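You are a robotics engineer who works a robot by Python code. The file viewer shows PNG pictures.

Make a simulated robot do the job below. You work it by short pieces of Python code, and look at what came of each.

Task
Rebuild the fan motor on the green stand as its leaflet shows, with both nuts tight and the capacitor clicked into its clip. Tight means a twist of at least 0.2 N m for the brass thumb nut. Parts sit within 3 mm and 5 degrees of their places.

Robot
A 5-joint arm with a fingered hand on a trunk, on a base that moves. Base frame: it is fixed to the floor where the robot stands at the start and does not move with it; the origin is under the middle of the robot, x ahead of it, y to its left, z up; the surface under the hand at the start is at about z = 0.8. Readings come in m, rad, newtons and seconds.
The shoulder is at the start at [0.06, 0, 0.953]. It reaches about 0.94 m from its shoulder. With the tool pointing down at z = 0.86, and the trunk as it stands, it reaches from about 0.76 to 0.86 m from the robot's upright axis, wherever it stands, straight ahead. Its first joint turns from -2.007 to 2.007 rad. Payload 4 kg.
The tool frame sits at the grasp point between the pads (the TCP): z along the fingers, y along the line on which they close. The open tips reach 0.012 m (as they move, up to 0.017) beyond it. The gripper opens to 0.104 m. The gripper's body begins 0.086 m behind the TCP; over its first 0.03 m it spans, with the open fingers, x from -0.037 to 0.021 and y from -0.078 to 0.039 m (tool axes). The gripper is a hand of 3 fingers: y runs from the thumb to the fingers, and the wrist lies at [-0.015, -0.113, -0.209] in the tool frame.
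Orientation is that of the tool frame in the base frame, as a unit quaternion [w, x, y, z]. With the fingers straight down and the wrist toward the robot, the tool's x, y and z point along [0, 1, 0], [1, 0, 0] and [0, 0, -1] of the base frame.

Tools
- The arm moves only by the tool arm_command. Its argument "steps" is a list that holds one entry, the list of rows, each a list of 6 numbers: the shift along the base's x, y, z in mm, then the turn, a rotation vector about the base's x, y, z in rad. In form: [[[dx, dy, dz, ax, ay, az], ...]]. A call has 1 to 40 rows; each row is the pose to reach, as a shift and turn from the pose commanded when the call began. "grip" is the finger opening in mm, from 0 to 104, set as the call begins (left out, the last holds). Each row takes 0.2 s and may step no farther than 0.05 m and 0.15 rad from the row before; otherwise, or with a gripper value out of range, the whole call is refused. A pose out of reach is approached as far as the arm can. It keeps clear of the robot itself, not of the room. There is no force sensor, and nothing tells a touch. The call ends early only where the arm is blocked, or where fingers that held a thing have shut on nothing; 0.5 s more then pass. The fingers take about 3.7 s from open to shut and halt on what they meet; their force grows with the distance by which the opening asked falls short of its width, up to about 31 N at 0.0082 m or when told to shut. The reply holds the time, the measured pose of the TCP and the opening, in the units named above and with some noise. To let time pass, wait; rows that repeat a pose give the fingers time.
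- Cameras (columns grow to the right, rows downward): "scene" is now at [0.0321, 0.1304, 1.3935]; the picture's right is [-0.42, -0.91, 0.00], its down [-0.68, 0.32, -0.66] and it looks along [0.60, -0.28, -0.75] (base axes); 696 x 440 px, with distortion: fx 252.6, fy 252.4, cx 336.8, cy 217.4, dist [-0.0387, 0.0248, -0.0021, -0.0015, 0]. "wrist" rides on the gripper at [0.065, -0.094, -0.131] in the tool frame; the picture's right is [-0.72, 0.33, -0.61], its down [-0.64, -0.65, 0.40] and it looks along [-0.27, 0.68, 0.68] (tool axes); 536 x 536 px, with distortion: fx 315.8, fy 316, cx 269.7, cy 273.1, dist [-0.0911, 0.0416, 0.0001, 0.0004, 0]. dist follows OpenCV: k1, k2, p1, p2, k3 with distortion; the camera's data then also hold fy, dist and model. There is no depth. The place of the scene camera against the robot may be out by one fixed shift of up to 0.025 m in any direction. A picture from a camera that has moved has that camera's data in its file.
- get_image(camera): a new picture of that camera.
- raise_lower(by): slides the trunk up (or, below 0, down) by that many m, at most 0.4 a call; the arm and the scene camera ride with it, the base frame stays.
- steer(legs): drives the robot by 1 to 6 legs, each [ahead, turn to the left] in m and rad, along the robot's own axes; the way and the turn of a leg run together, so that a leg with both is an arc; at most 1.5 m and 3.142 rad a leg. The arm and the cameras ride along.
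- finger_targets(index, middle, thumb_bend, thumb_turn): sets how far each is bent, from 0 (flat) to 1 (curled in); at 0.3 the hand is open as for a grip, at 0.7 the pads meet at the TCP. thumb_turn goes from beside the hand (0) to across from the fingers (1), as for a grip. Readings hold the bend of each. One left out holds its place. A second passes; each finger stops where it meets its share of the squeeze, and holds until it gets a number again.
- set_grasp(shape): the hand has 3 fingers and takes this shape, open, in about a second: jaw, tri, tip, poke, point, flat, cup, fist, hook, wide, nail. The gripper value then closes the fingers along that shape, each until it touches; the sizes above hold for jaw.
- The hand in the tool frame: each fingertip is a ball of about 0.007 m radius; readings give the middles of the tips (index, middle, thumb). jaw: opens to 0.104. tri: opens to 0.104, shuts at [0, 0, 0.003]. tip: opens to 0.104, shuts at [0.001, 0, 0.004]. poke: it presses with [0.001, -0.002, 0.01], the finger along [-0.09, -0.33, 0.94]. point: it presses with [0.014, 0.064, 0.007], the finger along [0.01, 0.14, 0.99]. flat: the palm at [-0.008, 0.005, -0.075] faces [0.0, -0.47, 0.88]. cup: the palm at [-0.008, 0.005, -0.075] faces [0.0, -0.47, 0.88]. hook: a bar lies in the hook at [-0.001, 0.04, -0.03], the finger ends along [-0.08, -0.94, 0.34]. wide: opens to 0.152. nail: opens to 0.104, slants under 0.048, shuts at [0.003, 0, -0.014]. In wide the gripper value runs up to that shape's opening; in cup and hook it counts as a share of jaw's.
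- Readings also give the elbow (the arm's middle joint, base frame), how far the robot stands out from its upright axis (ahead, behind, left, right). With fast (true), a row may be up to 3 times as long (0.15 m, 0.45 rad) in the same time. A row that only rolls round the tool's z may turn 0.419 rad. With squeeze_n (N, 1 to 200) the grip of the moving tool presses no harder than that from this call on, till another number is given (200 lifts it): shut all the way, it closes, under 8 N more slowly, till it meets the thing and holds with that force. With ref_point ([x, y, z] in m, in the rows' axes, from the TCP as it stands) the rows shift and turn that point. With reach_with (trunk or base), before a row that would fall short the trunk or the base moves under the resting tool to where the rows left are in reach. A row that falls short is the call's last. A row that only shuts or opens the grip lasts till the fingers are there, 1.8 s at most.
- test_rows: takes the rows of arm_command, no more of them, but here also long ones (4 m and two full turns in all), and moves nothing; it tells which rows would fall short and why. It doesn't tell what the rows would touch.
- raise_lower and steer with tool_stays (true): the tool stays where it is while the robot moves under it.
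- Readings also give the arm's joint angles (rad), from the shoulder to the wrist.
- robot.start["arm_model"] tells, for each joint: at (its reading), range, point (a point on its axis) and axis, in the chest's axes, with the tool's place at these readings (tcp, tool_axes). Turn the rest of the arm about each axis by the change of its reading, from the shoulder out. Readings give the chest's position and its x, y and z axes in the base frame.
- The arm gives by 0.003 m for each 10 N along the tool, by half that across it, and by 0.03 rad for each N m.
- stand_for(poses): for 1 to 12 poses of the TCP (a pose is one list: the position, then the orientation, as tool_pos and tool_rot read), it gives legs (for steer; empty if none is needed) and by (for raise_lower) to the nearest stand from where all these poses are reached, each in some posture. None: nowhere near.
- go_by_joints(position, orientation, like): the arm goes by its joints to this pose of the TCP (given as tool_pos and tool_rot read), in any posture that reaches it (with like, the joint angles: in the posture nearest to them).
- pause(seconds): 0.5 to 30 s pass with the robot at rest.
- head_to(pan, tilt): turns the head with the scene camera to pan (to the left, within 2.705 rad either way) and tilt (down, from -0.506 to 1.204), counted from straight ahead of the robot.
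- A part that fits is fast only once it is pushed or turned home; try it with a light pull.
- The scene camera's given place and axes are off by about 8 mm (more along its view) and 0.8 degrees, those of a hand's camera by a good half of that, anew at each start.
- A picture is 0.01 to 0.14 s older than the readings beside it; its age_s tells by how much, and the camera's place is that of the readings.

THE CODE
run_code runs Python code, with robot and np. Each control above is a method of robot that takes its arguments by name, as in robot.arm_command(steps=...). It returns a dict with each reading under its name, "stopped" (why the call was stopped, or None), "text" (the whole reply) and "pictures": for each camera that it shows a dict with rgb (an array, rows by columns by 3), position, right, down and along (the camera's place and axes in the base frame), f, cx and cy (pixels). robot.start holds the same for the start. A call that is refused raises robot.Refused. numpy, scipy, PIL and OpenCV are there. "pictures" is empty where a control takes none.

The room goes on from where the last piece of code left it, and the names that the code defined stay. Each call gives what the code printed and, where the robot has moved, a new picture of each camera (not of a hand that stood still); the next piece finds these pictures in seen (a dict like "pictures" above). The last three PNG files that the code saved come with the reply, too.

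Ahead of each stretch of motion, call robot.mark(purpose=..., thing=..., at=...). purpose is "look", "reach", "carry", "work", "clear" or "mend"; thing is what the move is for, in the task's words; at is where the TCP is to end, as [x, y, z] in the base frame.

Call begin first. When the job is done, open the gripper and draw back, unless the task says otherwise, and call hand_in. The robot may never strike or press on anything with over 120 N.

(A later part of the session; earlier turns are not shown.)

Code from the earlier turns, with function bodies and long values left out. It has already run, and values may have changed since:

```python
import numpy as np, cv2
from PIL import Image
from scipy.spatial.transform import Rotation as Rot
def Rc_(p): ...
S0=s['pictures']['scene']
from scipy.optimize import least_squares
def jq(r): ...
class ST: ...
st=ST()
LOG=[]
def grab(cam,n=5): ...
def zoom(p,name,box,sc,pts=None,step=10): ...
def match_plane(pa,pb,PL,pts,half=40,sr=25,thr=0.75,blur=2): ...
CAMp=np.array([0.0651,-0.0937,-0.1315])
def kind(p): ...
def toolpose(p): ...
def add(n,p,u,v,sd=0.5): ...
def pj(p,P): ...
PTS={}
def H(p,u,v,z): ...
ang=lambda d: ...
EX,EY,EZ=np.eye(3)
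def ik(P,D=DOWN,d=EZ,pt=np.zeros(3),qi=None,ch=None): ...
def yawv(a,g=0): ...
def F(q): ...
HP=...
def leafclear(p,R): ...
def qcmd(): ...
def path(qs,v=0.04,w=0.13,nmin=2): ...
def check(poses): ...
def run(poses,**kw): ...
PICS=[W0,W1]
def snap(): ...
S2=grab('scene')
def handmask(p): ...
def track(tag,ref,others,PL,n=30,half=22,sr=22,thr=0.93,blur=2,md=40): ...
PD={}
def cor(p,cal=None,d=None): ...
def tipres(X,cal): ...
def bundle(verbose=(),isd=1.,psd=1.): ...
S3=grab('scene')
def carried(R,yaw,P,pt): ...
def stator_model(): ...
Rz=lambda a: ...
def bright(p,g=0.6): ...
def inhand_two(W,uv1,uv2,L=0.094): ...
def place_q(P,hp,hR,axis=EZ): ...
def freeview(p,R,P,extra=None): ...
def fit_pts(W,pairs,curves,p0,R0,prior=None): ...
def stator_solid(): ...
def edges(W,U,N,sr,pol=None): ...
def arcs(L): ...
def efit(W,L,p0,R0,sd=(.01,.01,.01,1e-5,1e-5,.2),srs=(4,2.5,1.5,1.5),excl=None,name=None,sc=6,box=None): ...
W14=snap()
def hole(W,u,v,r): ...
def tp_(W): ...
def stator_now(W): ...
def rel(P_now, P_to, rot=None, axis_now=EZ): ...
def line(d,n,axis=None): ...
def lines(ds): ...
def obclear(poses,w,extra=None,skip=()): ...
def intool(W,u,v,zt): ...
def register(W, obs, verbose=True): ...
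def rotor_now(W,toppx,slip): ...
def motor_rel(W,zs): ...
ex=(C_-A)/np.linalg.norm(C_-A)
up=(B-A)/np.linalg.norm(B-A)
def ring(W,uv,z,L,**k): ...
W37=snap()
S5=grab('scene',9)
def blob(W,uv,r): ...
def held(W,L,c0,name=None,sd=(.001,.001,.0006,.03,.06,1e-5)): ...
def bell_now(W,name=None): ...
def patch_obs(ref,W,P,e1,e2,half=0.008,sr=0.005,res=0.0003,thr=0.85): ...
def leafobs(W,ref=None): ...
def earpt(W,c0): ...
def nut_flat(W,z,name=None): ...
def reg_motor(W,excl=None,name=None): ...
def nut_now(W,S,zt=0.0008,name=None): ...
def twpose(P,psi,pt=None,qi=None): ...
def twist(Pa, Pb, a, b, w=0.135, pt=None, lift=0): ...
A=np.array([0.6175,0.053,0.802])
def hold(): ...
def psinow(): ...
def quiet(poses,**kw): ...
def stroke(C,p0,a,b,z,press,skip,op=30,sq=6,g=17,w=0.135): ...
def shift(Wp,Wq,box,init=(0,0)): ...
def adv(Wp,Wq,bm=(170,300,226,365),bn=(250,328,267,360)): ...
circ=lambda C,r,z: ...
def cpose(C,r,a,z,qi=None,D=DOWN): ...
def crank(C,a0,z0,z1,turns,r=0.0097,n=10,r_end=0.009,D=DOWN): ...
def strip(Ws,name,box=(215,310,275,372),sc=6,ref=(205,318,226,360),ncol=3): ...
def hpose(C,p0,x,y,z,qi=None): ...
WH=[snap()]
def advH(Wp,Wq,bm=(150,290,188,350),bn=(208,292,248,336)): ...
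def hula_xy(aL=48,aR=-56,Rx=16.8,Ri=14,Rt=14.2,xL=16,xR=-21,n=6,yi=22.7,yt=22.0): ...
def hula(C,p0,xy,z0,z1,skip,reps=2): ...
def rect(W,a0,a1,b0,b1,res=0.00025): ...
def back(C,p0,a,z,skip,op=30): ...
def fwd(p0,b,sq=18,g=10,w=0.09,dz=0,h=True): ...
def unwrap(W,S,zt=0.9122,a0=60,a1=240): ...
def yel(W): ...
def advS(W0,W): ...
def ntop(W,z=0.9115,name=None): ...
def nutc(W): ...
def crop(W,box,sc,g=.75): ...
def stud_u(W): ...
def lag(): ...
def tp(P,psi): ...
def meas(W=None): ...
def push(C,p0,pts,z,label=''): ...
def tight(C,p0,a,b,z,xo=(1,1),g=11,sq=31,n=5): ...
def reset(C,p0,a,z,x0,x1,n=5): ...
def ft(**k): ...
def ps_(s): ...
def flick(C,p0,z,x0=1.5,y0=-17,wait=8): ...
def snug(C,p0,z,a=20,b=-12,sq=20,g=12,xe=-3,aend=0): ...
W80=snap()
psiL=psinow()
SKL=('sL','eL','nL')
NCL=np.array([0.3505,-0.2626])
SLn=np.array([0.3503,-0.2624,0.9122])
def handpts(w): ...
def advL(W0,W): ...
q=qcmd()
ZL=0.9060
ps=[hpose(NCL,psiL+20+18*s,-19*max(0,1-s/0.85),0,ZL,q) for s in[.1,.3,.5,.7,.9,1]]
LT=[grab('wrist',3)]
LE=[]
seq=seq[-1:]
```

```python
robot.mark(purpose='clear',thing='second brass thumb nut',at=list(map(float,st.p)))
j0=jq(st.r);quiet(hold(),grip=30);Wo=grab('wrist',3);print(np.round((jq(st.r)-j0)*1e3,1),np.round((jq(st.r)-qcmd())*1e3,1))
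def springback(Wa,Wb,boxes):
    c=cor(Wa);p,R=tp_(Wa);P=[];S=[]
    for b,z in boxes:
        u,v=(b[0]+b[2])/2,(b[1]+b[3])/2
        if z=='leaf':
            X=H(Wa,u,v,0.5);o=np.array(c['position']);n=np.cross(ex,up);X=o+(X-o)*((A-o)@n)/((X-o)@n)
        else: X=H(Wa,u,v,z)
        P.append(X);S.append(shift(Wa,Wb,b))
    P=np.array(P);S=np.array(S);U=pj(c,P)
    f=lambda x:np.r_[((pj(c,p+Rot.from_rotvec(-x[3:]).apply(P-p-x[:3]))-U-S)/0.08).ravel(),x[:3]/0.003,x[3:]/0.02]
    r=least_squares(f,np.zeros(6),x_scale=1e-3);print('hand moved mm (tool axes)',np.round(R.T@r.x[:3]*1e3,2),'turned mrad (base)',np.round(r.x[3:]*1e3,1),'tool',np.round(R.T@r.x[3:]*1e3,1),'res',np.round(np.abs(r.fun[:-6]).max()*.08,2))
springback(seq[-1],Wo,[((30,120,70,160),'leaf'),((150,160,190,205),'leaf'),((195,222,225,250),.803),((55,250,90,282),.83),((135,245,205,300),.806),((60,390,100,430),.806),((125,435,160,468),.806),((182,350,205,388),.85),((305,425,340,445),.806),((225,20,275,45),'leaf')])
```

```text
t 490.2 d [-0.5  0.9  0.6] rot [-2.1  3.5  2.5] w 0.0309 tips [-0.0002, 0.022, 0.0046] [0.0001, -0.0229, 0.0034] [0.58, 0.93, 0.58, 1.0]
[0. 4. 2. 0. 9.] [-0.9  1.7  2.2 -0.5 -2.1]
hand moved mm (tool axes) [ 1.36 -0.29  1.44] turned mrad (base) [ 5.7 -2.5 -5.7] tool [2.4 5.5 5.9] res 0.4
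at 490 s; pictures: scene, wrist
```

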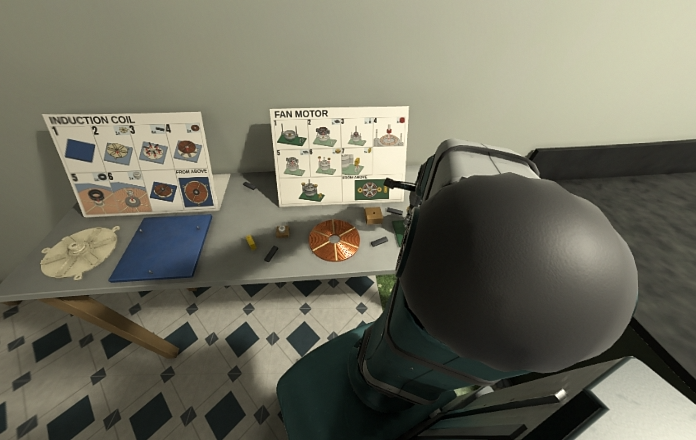

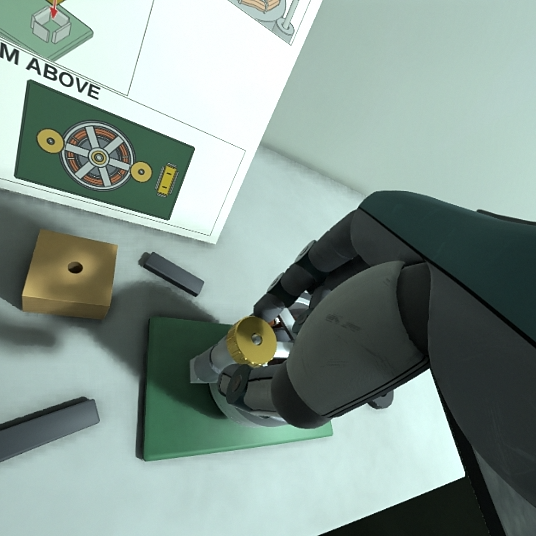

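```python
ZF=0.9056;q=qcmd()
obclear([hpose(NCL,psiL+10,x,y,ZF,q) for x,y in[(0,0),(2,-17),(-20,-17),(-25,-13),(-24,-4),(-17,1)]],34,skip=SKL+('motor',))
obclear([hpose(NCL,psiL-4,-3,0,ZF,q)],22,skip=SKL+('motor',))
ps=[hpose(NCL,psiL+d_,0,0,ZF,q) for d_ in(-3,2,7,10)];robot.mark(purpose='work',thing='second brass thumb nut',at=list(map(float,ps[-1][0])));quiet(ps,grip=34,squeeze_n=31);FL2=[grab('wrist',3)]
zoom(FL2[0],'b.png',(200,290,305,395),10)
```

```text
obstacle clearance (-0.0019, 'shaft', 3)
obstacle clearance (0.0092, 'shaft', 0)
t 491.6 d [-0.7 -0.5  0.9] rot [-1.3 -0.5  0.1] w 0.034 tips [-0.0001, 0.0236, 0.0045] [-0.0001, -0.0246, 0.0024] [0.56, 0.93, 0.57, 1.0]
at 492 s; pictures: scene, wrist, b.png
```

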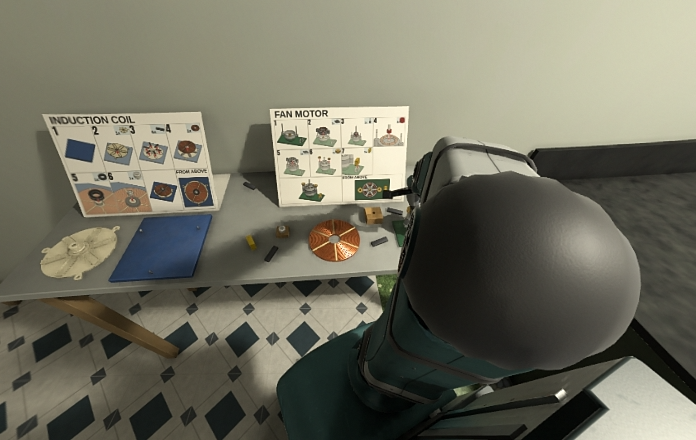

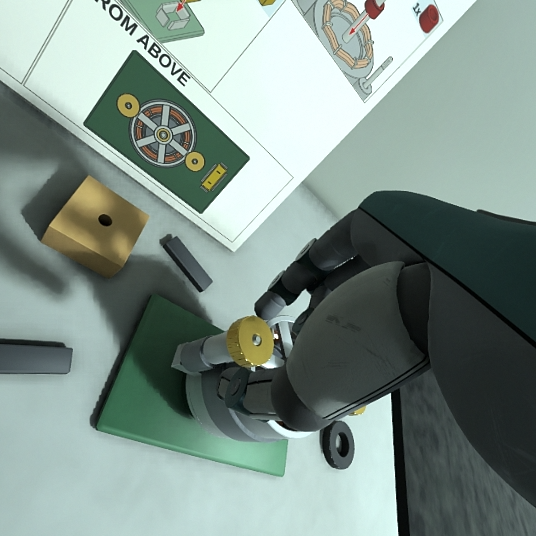

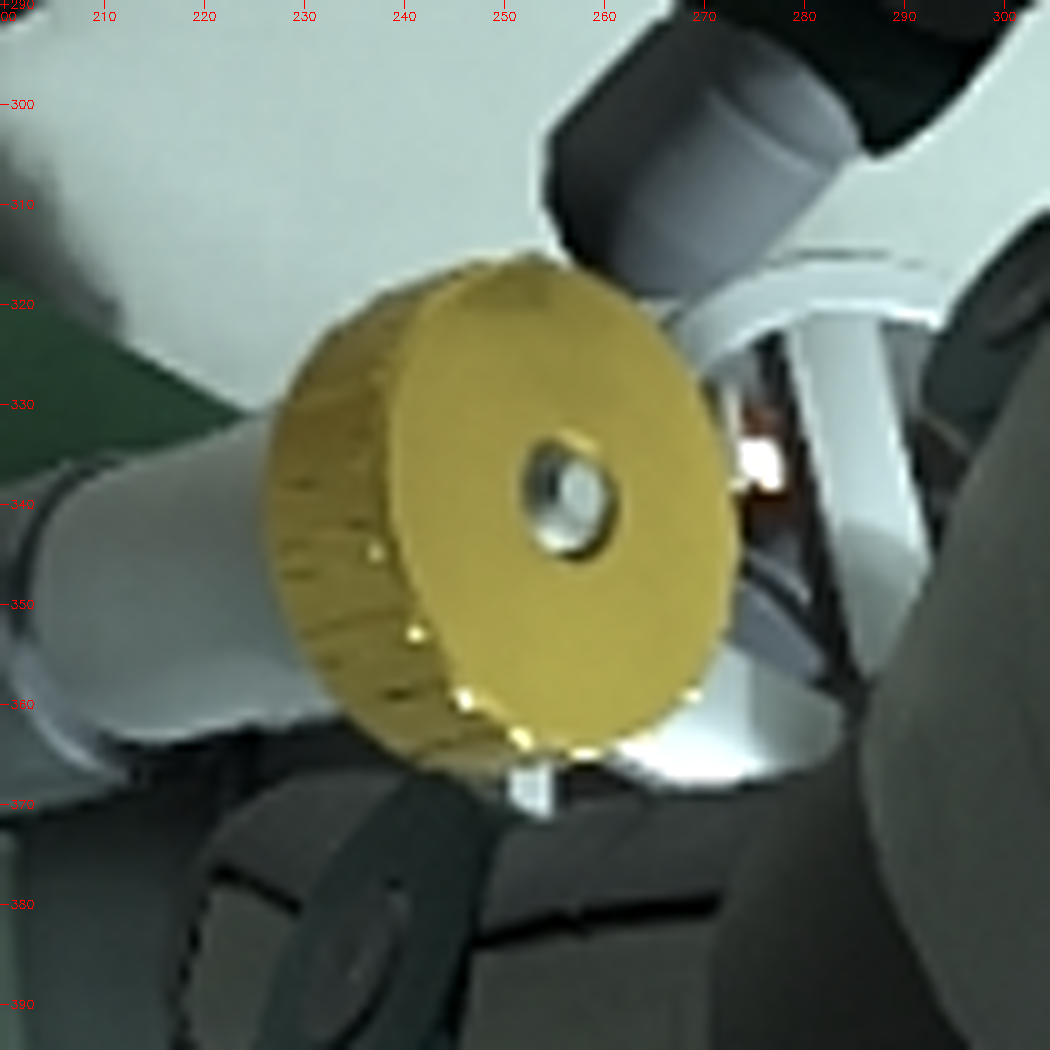

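```python
q=qcmd();x0,y0=2.5,-17
pts=[(15,0,-2),(20,1,-6),(20,x0,-11),(20,x0,-15)]+[(20,x0,y0)]*8+[(20,-9,y0),(20,-20,y0),(20,-23,y0+4),(20,-21,-4),(20,-14,1),(20,-6,1),(20,-1,0),(20,0,0)]
ps=[hpose(NCL,psiL+d_,x,y,ZF,q) for d_,x,y in pts];assert obclear(ps,34,skip=SKL+('motor',))>0.004
robot.mark(purpose='work',thing='second brass thumb nut',at=list(map(float,ps[-1][0])));quiet(ps);FL2.append(grab('wrist',3))
Wg,W=snug(NCL,psiL,0.9054,a=26,b=-5,aend=10);FL2.append(W)
Image.fromarray(np.vstack([unwrap(W,SLn,zt=0.9110,a0=20,a1=200) for W in FL2+[Wg]])).save('a.png')
strip([FL2[0],FL2[2]],'b.png',box=(215,305,285,375),ncol=2,sc=8,ref=(226,315,272,360))
```

```text
obstacle clearance (0.0059, 'hub', 14)
t 495.9 d [-1.3 -1.4  0.4] rot [0.  5.7 1.3] w 0.0343 tips [0.0002, 0.0226, 0.0039] [-0.0001, -0.0246, 0.0024] [0.57, 0.93, 0.58, 1.0]
t 496.8 d [-1.1 -1.5  1. ] rot [-1.9  0.5 -1.8] w 0.0267 tips [-0.0002, 0.0208, 0.0042] [0.0004, -0.022, 0.0035] [0.59, 0.93, 0.6, 1.0]
t 498.7 d [-0.7 -0.4 -0.9] rot [-2.   2.5  5.5] w 0.0181 tips [-0.0003, 0.0139, 0.0024] [-0.0054, -0.0159, 0.0023] [0.65, 1.0, 0.63, 1.0]
give [-0.66  0.95  0.78]
t 500.5 d [-0.7 -0.8 -1.1] rot [-0.9  1.3 -2.7] w 0.0357 tips [0.0007, 0.0233, 0.0027] [-0.0007, -0.025, 0.0034] [0.58, 0.93, 0.56, 1.0]
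at 501 s; pictures: scene, wrist, a.png, b.png
```

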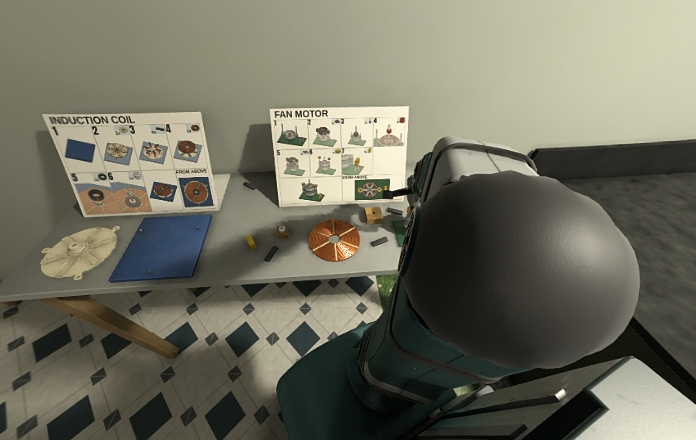

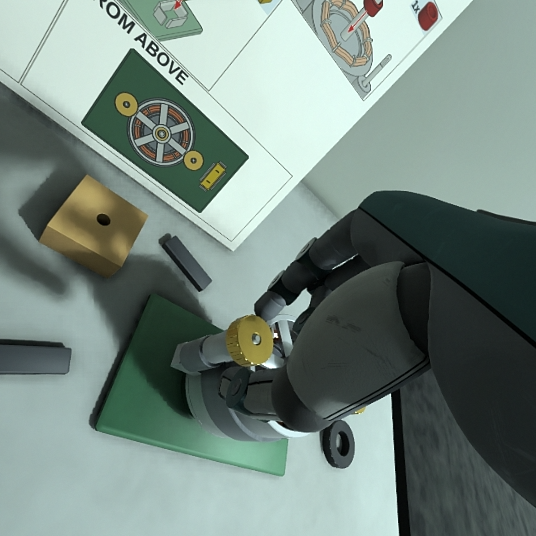

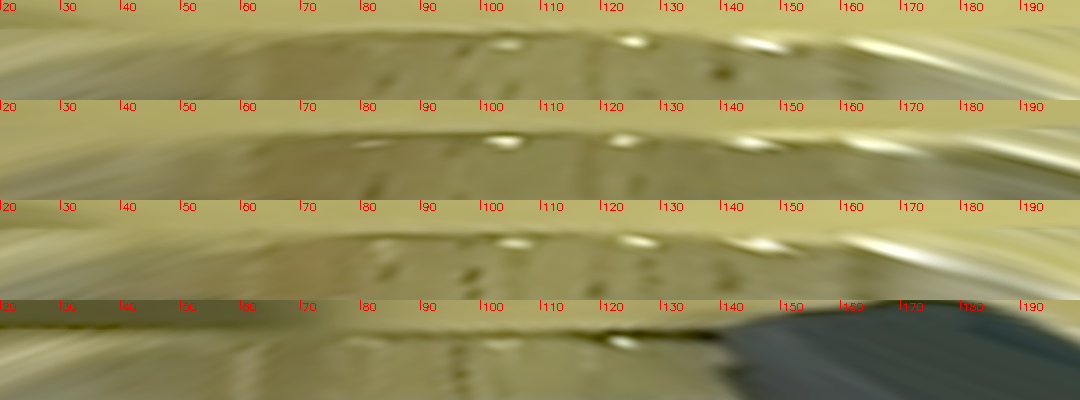

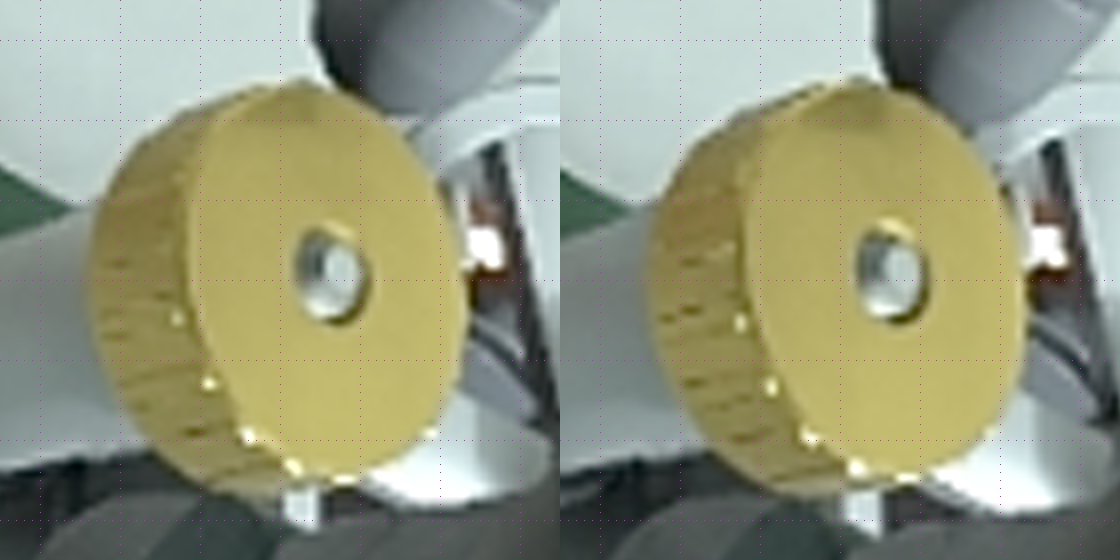

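```python
import inspect
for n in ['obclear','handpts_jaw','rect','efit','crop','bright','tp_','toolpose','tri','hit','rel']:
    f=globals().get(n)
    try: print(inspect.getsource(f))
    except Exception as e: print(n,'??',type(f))
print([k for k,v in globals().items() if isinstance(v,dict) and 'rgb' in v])
print(len(PICS))
zoom(W14,'a.png',(60,340,260,536),5,step=20)
zoom(W80,'b.png',(110,400,310,536),5,step=20)
zoom(S2,'c.png',(200,100,560,400),3,step=20)
```

```text
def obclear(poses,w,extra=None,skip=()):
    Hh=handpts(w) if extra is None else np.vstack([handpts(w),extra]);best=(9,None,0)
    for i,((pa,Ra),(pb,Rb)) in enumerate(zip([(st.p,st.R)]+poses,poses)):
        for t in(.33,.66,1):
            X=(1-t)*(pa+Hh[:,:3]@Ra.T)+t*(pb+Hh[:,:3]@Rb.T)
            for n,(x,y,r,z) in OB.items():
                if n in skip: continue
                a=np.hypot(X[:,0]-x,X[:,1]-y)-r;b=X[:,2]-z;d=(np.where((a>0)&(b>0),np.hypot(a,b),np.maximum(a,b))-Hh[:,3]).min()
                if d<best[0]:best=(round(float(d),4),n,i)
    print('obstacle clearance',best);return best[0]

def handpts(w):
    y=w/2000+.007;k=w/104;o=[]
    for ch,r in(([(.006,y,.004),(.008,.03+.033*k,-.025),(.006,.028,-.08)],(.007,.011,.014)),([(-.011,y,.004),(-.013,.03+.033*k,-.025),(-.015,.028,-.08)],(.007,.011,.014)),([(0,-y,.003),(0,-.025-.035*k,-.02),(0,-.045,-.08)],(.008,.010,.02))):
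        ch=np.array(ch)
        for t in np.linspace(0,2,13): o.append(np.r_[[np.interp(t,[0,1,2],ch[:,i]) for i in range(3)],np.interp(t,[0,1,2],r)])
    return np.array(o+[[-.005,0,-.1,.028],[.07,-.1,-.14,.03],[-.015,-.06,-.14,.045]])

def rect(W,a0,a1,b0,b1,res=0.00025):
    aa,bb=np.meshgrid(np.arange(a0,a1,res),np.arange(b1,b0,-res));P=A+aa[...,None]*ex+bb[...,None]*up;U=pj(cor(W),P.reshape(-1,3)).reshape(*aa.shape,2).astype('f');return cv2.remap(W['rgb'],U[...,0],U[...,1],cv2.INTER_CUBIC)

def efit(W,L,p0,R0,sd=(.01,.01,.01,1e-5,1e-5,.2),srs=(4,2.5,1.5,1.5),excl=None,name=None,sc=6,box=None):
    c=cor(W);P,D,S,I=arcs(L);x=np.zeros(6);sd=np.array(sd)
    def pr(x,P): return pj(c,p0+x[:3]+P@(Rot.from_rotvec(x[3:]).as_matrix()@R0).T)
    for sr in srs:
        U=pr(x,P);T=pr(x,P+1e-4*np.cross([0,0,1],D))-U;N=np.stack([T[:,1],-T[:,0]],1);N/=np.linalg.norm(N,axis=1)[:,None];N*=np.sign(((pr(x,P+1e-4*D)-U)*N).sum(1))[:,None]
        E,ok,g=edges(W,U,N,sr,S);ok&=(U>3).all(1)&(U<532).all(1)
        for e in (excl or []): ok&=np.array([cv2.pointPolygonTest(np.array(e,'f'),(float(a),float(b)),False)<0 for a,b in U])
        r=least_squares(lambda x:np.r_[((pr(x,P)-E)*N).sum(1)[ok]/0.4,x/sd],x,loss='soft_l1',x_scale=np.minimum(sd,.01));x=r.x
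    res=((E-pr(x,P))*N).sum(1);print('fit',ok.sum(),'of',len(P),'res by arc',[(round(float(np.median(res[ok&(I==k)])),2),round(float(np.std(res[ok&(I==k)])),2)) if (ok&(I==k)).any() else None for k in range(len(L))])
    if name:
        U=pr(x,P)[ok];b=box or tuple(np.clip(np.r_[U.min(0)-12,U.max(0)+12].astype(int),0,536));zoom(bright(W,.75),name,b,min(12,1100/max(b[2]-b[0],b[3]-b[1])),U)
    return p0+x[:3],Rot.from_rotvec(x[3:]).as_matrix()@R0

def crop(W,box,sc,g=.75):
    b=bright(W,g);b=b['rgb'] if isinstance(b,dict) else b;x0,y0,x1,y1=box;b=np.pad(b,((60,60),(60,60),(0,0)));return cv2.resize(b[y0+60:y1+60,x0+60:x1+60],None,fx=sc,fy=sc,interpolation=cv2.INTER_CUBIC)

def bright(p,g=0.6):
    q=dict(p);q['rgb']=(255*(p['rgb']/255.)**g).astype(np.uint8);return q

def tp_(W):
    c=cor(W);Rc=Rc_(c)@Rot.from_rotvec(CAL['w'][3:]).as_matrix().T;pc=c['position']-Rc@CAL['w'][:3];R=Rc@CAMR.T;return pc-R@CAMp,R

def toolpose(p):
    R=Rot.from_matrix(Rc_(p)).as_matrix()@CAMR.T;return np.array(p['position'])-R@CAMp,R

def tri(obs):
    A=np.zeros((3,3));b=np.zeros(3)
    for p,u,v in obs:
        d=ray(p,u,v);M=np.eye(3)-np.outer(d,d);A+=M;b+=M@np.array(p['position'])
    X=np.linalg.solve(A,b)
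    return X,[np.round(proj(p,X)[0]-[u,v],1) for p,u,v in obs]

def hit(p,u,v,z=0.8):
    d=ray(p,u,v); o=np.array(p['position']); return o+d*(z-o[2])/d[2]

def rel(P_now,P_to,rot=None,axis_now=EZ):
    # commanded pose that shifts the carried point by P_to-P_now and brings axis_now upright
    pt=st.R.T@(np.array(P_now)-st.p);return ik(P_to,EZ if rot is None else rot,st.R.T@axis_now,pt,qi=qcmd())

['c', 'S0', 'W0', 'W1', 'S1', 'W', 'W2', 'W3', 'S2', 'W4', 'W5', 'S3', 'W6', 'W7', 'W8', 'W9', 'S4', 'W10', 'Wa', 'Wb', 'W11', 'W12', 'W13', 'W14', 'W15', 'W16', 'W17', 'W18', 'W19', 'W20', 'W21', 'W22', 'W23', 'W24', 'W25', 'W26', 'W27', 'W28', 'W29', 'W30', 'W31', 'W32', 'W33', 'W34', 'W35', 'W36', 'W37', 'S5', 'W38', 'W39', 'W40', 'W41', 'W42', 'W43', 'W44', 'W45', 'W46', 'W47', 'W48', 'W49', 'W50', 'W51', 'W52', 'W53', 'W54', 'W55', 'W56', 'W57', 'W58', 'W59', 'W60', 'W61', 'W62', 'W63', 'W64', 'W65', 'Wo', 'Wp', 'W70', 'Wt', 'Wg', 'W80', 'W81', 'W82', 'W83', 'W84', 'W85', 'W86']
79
at 501 s; pictures: a.png, b.png, c.png
```

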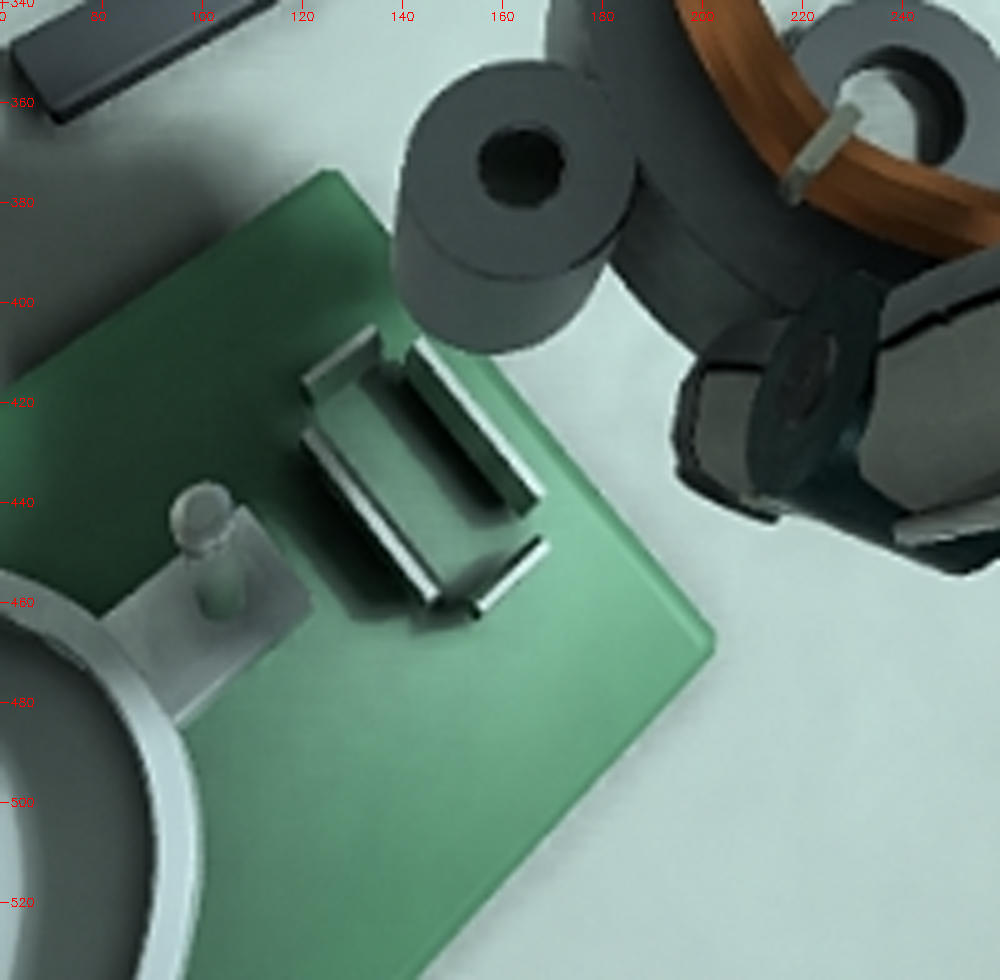

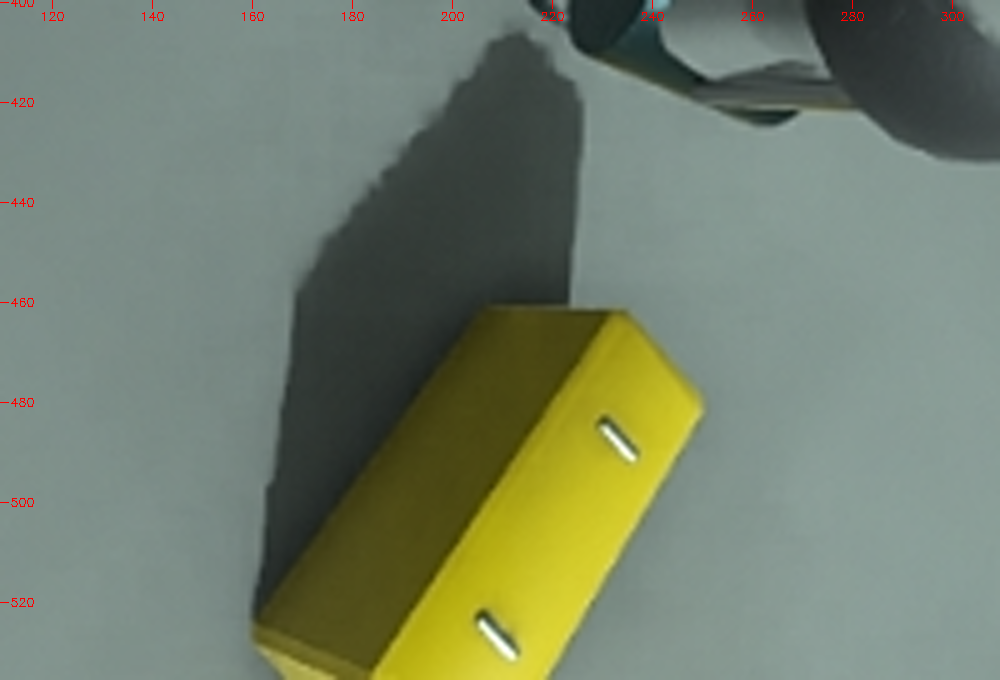

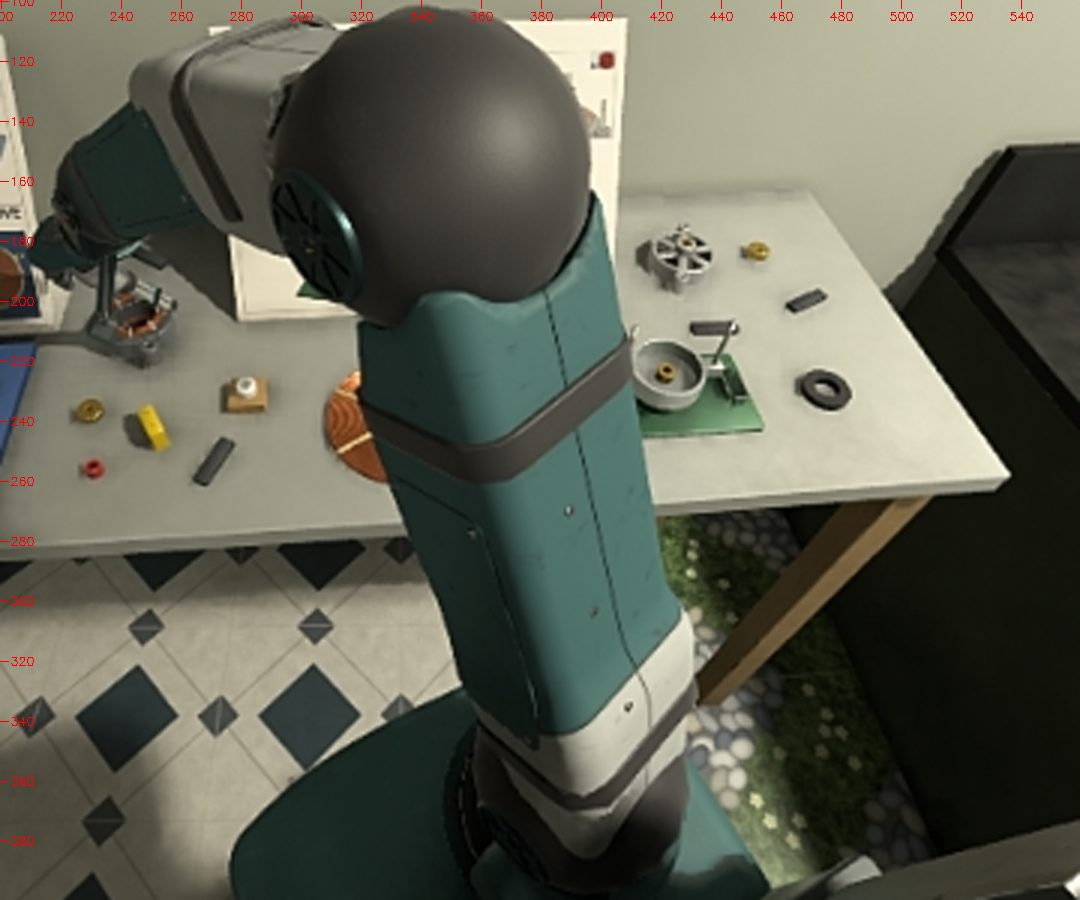

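```python
allW={}
for k,v in list(globals().items()):
    if isinstance(v,dict) and 'rgb' in v and k[0]=='W' and k[1:].isdigit(): allW[k]=v
for i,p in enumerate(PICS):
    if not any(p is v for v in allW.values()): allW['P%d'%i]=p
try:
    for i,p in enumerate(WH):
        if not any(p is v for v in allW.values()): allW['WH%d'%i]=p
except Exception as e: print(e)
def sheet(P,name,hw=45,sc=1.6,maxd=.4):
    tl=[]
    for k,Wv in allW.items():
        c=cor(Wv);d=np.array(P)-c['position']
        if d@c['along']<.05 or np.linalg.norm(d)>maxd: continue
        u,v=pj(c,P)[0]
        if 5<u<531 and 5<v<531:
            im=crop(Wv,(int(u)-hw,int(v)-hw,int(u)+hw,int(v)+hw),sc).copy();cv2.putText(im,k,(2,14),0,.5,(255,0,0),1);tl.append(im)
    n=9
    while len(tl)%n: tl.append(tl[0]*0)
    Image.fromarray(np.vstack([np.hstack(tl[i:i+n]) for i in range(0,len(tl),n)])).save(name)
sheet((0.307,-0.378,0.815),'a.png')
sheet((0.4994,0.1684,0.82),'b.png',hw=55,sc=1.3,maxd=.6)
```

```text
at 501 s; pictures: a.png, b.png
```

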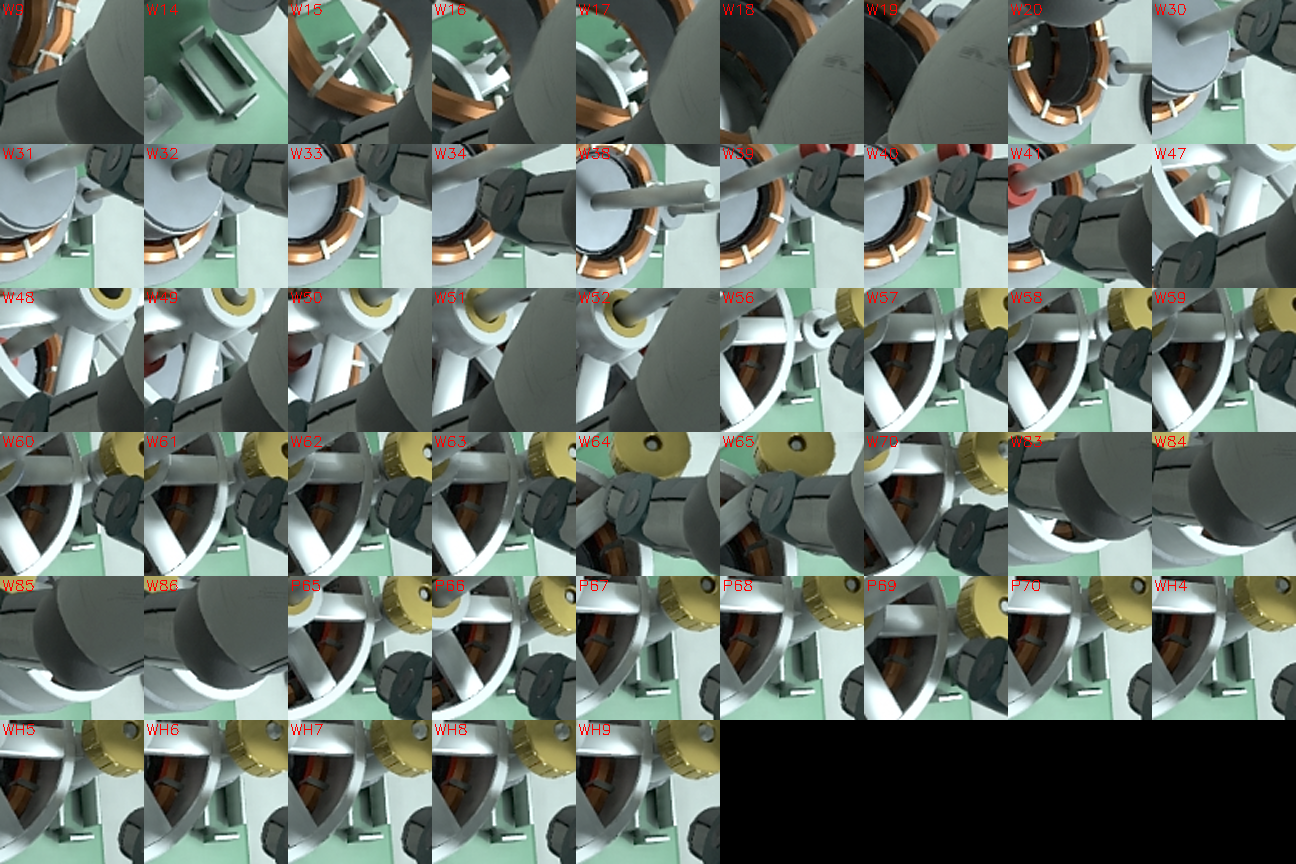

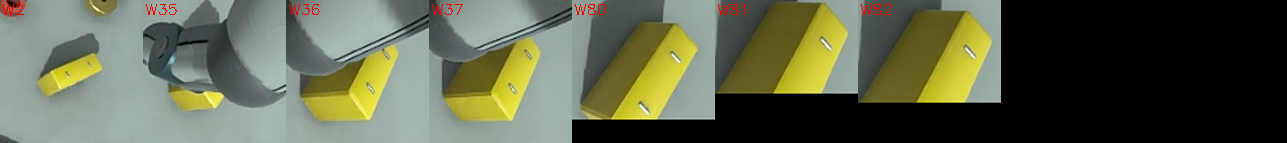

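```python
zoom(bright(W14,.8),'a.png',(105,395,185,475),13,step=5)
zoom(bright(WH[0],.8),'b.png',(160,325,225,400),13,step=5)
u,v=pj(cor(W37),(0.4994,0.1684,0.82))[0].astype(int);print(u,v)
zoom(bright(W37,.8),'c.png',(u-55,v-45,u+45,v+50),10,step=5)
for k in ['W14','W15','W30','W32','P67','W37','W80','W2']: print(k,cor(allW[k])['position'],id(allW[k]) in PD)
print(PTS.keys())
```

```text
340 422
W14 [ 0.2944 -0.3296  1.0858] True
W15 [ 0.32   -0.2363  1.0786] True
W30 [ 0.3262 -0.2018  1.1046] True
W32 [ 0.3225 -0.1968  1.0618] True
P67 [ 0.3055 -0.2537  1.0379] True
W37 [0.3788 0.2462 0.9391] True
W80 [0.4479 0.2419 0.975 ] False
W2 [0.3525 0.1345 1.1113] True
dict_keys(['l0', 'l1', 'l2', 'l3', 'l4', 'l5', 'l6', 'l7', 'l8', 'l9', 'l10', 'l11', 's0', 's1', 's2', 's3', 's5', 's6', 's7', 'A', 'B', 'bar1', 'sens', 'C', 'bar2', 'bar3', 'coil', 'bellhub', 'rtop', 'rbase', 'earN', 'gFL', 'gBL', 'earF', 'A2', 'f1000', 'f1001', 'f1002', 'f1003', 'f1004', 'f1005', 'f1006', 'f1008', 'f1009', 'f1010', 'f1012', 'f1013', 'f1014', 'f1015', 'f1016', 'f1017', 'f1018', 'f1019', 'f1020', 'f1021', 'f1022', 'f1023', 'f1024', 'f2000', 'f2001', 'f2002', 'f2003', 'f2004', 'f2005', 'f2006', 'f2007', 'f2008', 'f2009', 'f2010', 'f2011', 'f2012', 'f2013', 'f2014', 'f2015', 'f2016', 'f2017', 'f2018', 'f2019', 'bush', 'nut2', 'bar4', 'sRb', 'sRt', 'sLt', 'gFR', 'gBR', 'f1025', 'f1026', 'f1027', 'f1028', 'f1029', 'bN', 'bF', 'f1007', 'f3001', 'f4000', 'f4002', 'f4003', 'f4004', 'f4005', 'f4007', 'f4009', 'f4010', 'f4011', 'f4012', 'f4013', 'f4014', 'f4015', 'f4016', 'f4017', 'f4018', 'f4019', 'f4020', 'f4021', 'red', 'nut1', 'shT', 'shB', 'tN', 'tF', 'f5000', 'f5001', 'f5002', 'f5003', 'f5004', 'f5005', 'f5007', 'f5008', 'f5009', 'f1011'])
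at 501 s; pictures: a.png, b.png, c.png
```

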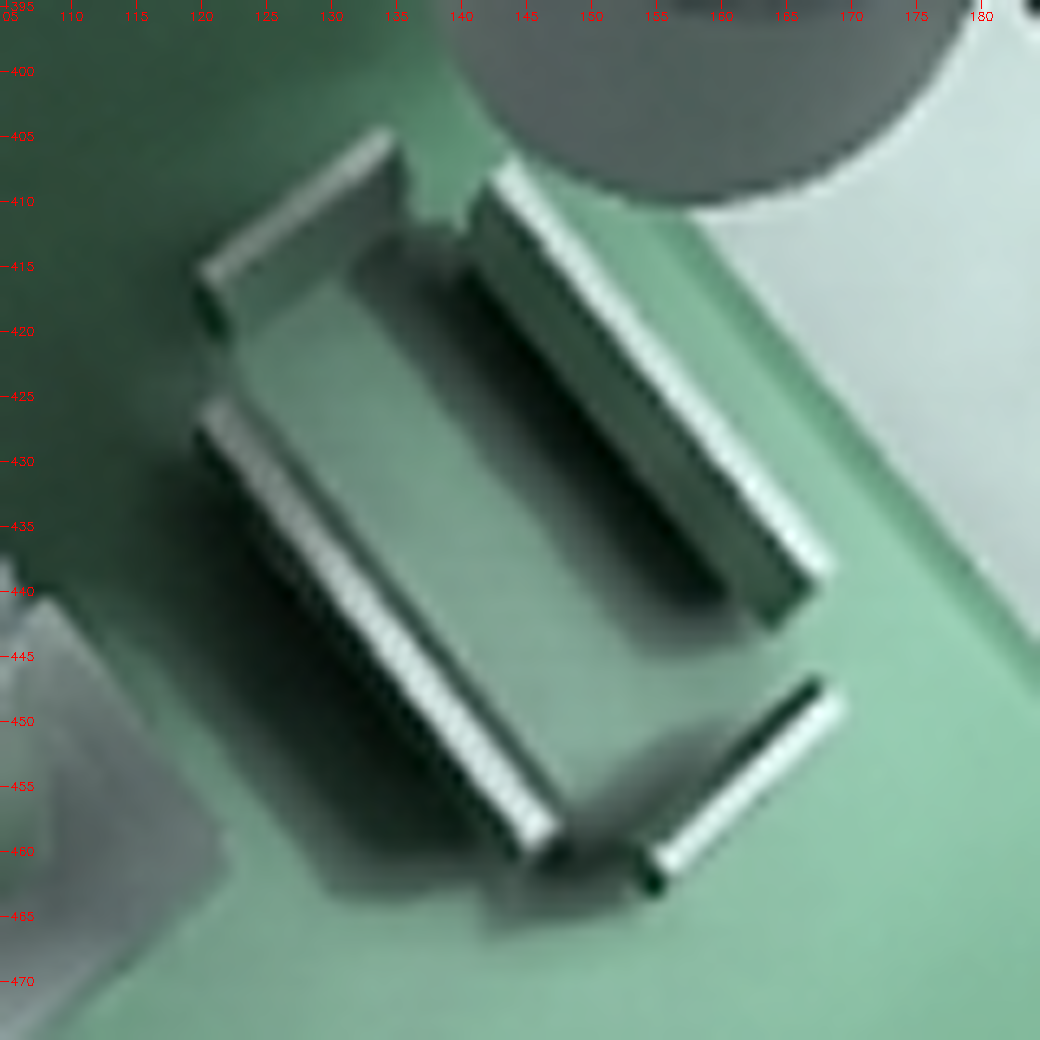

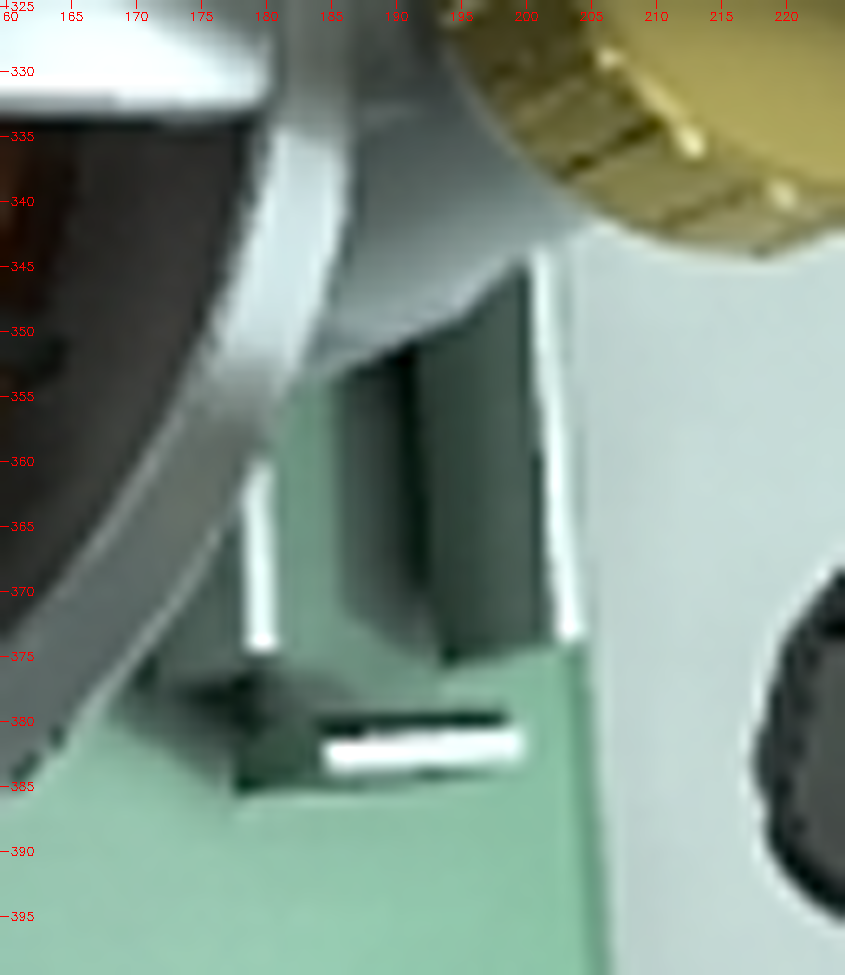

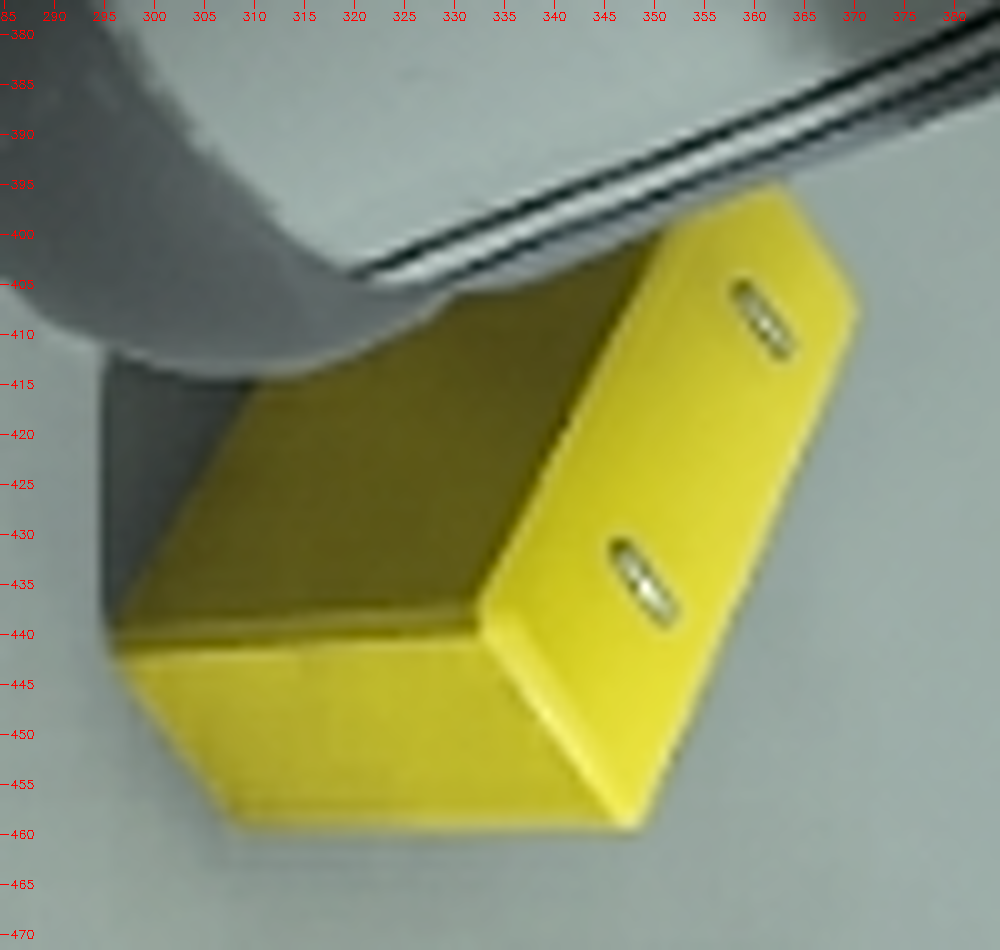

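```python
def clip_pts(x):
    cx_,cy_,yaw,zt,a,b,a1,b1,zb=x;n_=yawv(yaw);t_=yawv(yaw+90);C_=np.array([cx_,cy_,zt])
    d={'LF':C_+a1*n_+b*t_,'LN':C_-a1*n_+b*t_,'RF':C_+a1*n_-b*t_,'RN':C_-a1*n_-b*t_,'FL':C_+a*n_+b1*t_,'FR':C_+a*n_-b1*t_,'NL':C_-a*n_+b1*t_,'NR':C_-a*n_-b1*t_}
    d['RNb']=d['RN']+EZ*(zb-zt)+.0007*t_;d['NLb']=d['NL']+EZ*(zb-zt)-.0007*n_;d['FLb']=d['FL']+EZ*(zb-zt)-.0007*n_
    return d
ob_=[(W14,'LF',120.8,425.8),(W14,'LN',146.3,459.3),(W14,'RF',143.3,407.5),(W14,'RN',168,439),(W14,'FL',120.2,416),(W14,'FR',134.5,405),(W14,'NL',155.3,461.3),(W14,'NR',169,448),(W14,'RNb',163.8,443.3),(W14,'FLb',122,422),
(WH[0],'LN',179.7,374.7),(WH[0],'RN',203.4,374),(WH[0],'NL',184.5,382.6),(WH[0],'NR',199.7,381.7),(WH[0],'RNb',193.3,376),(WH[0],'NLb',177.5,385.7)]
r_=least_squares(lambda x:np.concatenate([pj(cor(Wv),clip_pts(x)[n])[0]-[u,v] for Wv,n,u,v in ob_]),[.307,-.378,-20,.818,.019,.008,.014,.005,.806],x_scale=[1e-3,1e-3,1]+[1e-3]*6)
print(np.round(r_.x,5),np.round(r_.fun,1));CLX=r_.x
d_=CLX[:2]-np.array([0.3341,-0.3054]);print(np.linalg.norm(d_),ang(np.r_[d_,0]))
def cap_pts(x):
    cx_,cy_,yaw,zt,a,b,zb,s=x;n_=yawv(yaw);t_=yawv(yaw+90);C_=np.array([cx_,cy_,zt]);d={}
    for i,p_ in((1,'F'),(-1,'N')):
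        for j,q_ in((1,'L'),(-1,'R')):
            d[p_+q_]=C_+i*a*n_+j*b*t_;d[p_+q_+'b']=d[p_+q_]+EZ*(zb-zt)
        d['t'+p_]=C_+i*s*n_+EZ*.0005
    return d
oc_=[(W37,'NL',332,439.3),(W37,'NR',348.2,459.7),(W37,'FR',371.2,407),(W37,'FL',362,393.5),(W37,'NLb',294.7,441),(W37,'NRb',308.5,460.2),(W37,'tN',349.2,435.2),(W37,'tF',361,408.7),
(W80,'FL',234,461.3),(W80,'FR',250.7,480.6),(W80,'FLb',206,460.5),(W80,'NLb',159,526.5),(W80,'tF',232.8,487.5),(W80,'tN',208.7,526.6)]
r_=least_squares(lambda x:np.concatenate([pj(cor(Wv),cap_pts(x)[n])[0]-[u,v] for Wv,n,u,v in oc_]),[.4994,.1684,7,.829,.018,.0065,.8015,.009],x_scale=[1e-3,1e-3,1]+[1e-3]*5)
print(np.round(r_.x,5),np.round(r_.fun,1));CPX=r_.x
print(robot.start['arm_model'])
print(HP,CAMp)
```

```text
[  0.3067  -0.378  -20.5721   0.8217   0.0204   0.0094   0.0149   0.006    0.808 ] [ 0.  -0.1 -0.1 -0.5 -0.2  0.5 -0.1  0.1  0.4  0.4  0.2  0.4 -0.  -0.1 -0.2  0.5  1.2 -0.4 -1.  -0.7  0.4 -0.1 -0.2 -0.3  0.4 -0.3 -0.1 -0.3  0.4
  0.5 -0.9  0.2]
0.07758705813674367 -110.68803676591068
[0.4981 0.168  5.5766 0.8299 0.0175 0.006  0.8028 0.009 ] [ 2.8  0.8  0.3  0.3  0.9  1.7 -1.5 -2.2  0.9  1.5 -0.4  0.1  0.   1.2  0.8  2.   0.5  0.3 -1.3 -0.8  1.2  0.1 -1.  -2.  -0.8 -0.8 -2.1 -1.4]
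{'at': [-0.00925, 0.00681, 0.0, 1.8483, 0.0, 0.64071, 0.00768], 'range': [[-1.95477, 1.95477], [-0.31416, 2.70526], [0.0, 0.0], [0.03491, 2.56563], [0.0, 0.0], [-2.00713, 2.00713], [-3.00197, 3.00197]], 'point': [[0.06, -0.0001, -0.0999], [0.06, -0.0001, 0.0001], [0.0607, -0.0001, 0.1019], [0.0997, 0.0003, 0.3392], [0.2191, 0.0014, 0.3432], [0.4505, 0.0035, 0.2756], [0.4926, 0.0039, 0.2196]], 'axis': [[0.0, 0.0001, -1.0], [-0.0093, 1.0, 0.0001], [0.0, 0.0, 0.0], [-0.0093, 1.0, 0.0001], [0.0, 0.0, 0.0], [-0.0093, 1.0, 0.0001], [0.6017, 0.0057, -0.7987]], 'slides': [False, False, False, False, False, False, False], 'tcp': [0.5639, 0.02, 0.0664], 'tool_axes': [[-0.0032, 1.0, 0.0047], [1.0, 0.0032, -0.0001], [-0.0001, 0.0047, -1.0]]}
[(array([0.006, 0.059, 0.003]), 0.008), (array([-0.011,  0.059,  0.004]), 0.008), (array([ 0.   , -0.06 ,  0.002]), 0.009), (array([ 0.   ,  0.058, -0.035]), 0.02), (array([-0.005,  0.02 , -0.085]), 0.028), (array([ 0.   , -0.055, -0.04 ]), 0.015), (array([-0.005, -0.045, -0.09 ]), 0.035), (array([ 0.07, -0.1 , -0.14]), 0.03), (array([-0.015, -0.06 , -0.14 ]), 0.045), (array([-0.015, -0.113, -0.209]), 0.06)] [ 0.0651 -0.0937 -0.1315]
at 501 s; pictures: none, as the robot has not moved
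```

```python
S6=grab('scene',4)
def floor(S,z=0.,res=.002,n0=-.7,n1=1.0,t0=-1.3,t1=.7):
    tn_=np.array([.938,-.346,0]);tn_/=np.linalg.norm(tn_);tt_=np.cross(EZ,tn_)
    T,N=np.meshgrid(np.arange(t1,t0,-res),np.arange(n1,n0,-res));P=N[...,None]*tn_+T[...,None]*tt_+EZ*z;c=cor(S);Q=(P.reshape(-1,3)-c['position'])@Rc_(c)
    U=pj(c,P.reshape(-1,3));U[(Q[:,2]<.05)|(np.hypot(Q[:,0],Q[:,1])>1.8*Q[:,2])]=-9;U=U.reshape(*T.shape,2).astype('f');im=cv2.remap(bright(S,.55)['rgb'],U[...,0],U[...,1],cv2.INTER_CUBIC)
    for t in np.arange(-1.2,.7,.2): x=int((t1-t)/res);cv2.line(im,(x,0),(x,im.shape[0]),(255,255,0),1);cv2.putText(im,'%.1f'%t,(x+2,12),0,.45,(255,0,0),1)
    for n in np.arange(-.6,1.,.2): y=int((n1-n)/res);cv2.line(im,(0,y),(im.shape[1],y),(255,255,0),1);cv2.putText(im,'%.1f'%n,(2,y-2),0,.45,(255,0,0),1)
    return im
Image.fromarray(np.vstack([np.hstack([bright(s,.6)['rgb'] for s in p]) for p in((S0,S3),(S5,S6))])).save('a.png')
Image.fromarray(floor(S5)).save('b.png')
print(sorted(set(tuple(r['stands out']) for r in LOG if 'stands out' in r))[:8])
```

```text
[(0.295, 0.286, 0.326, 0.61), (0.296, 0.286, 0.326, 0.611), (0.307, 0.286, 0.326, 0.488), (0.314, 0.286, 0.326, 0.618), (0.318, 0.286, 0.326, 0.62), (0.318, 0.286, 0.326, 0.623), (0.321, 0.286, 0.326, 0.621), (0.321, 0.286, 0.326, 0.622)]
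at 501 s; pictures: a.png, b.png
```

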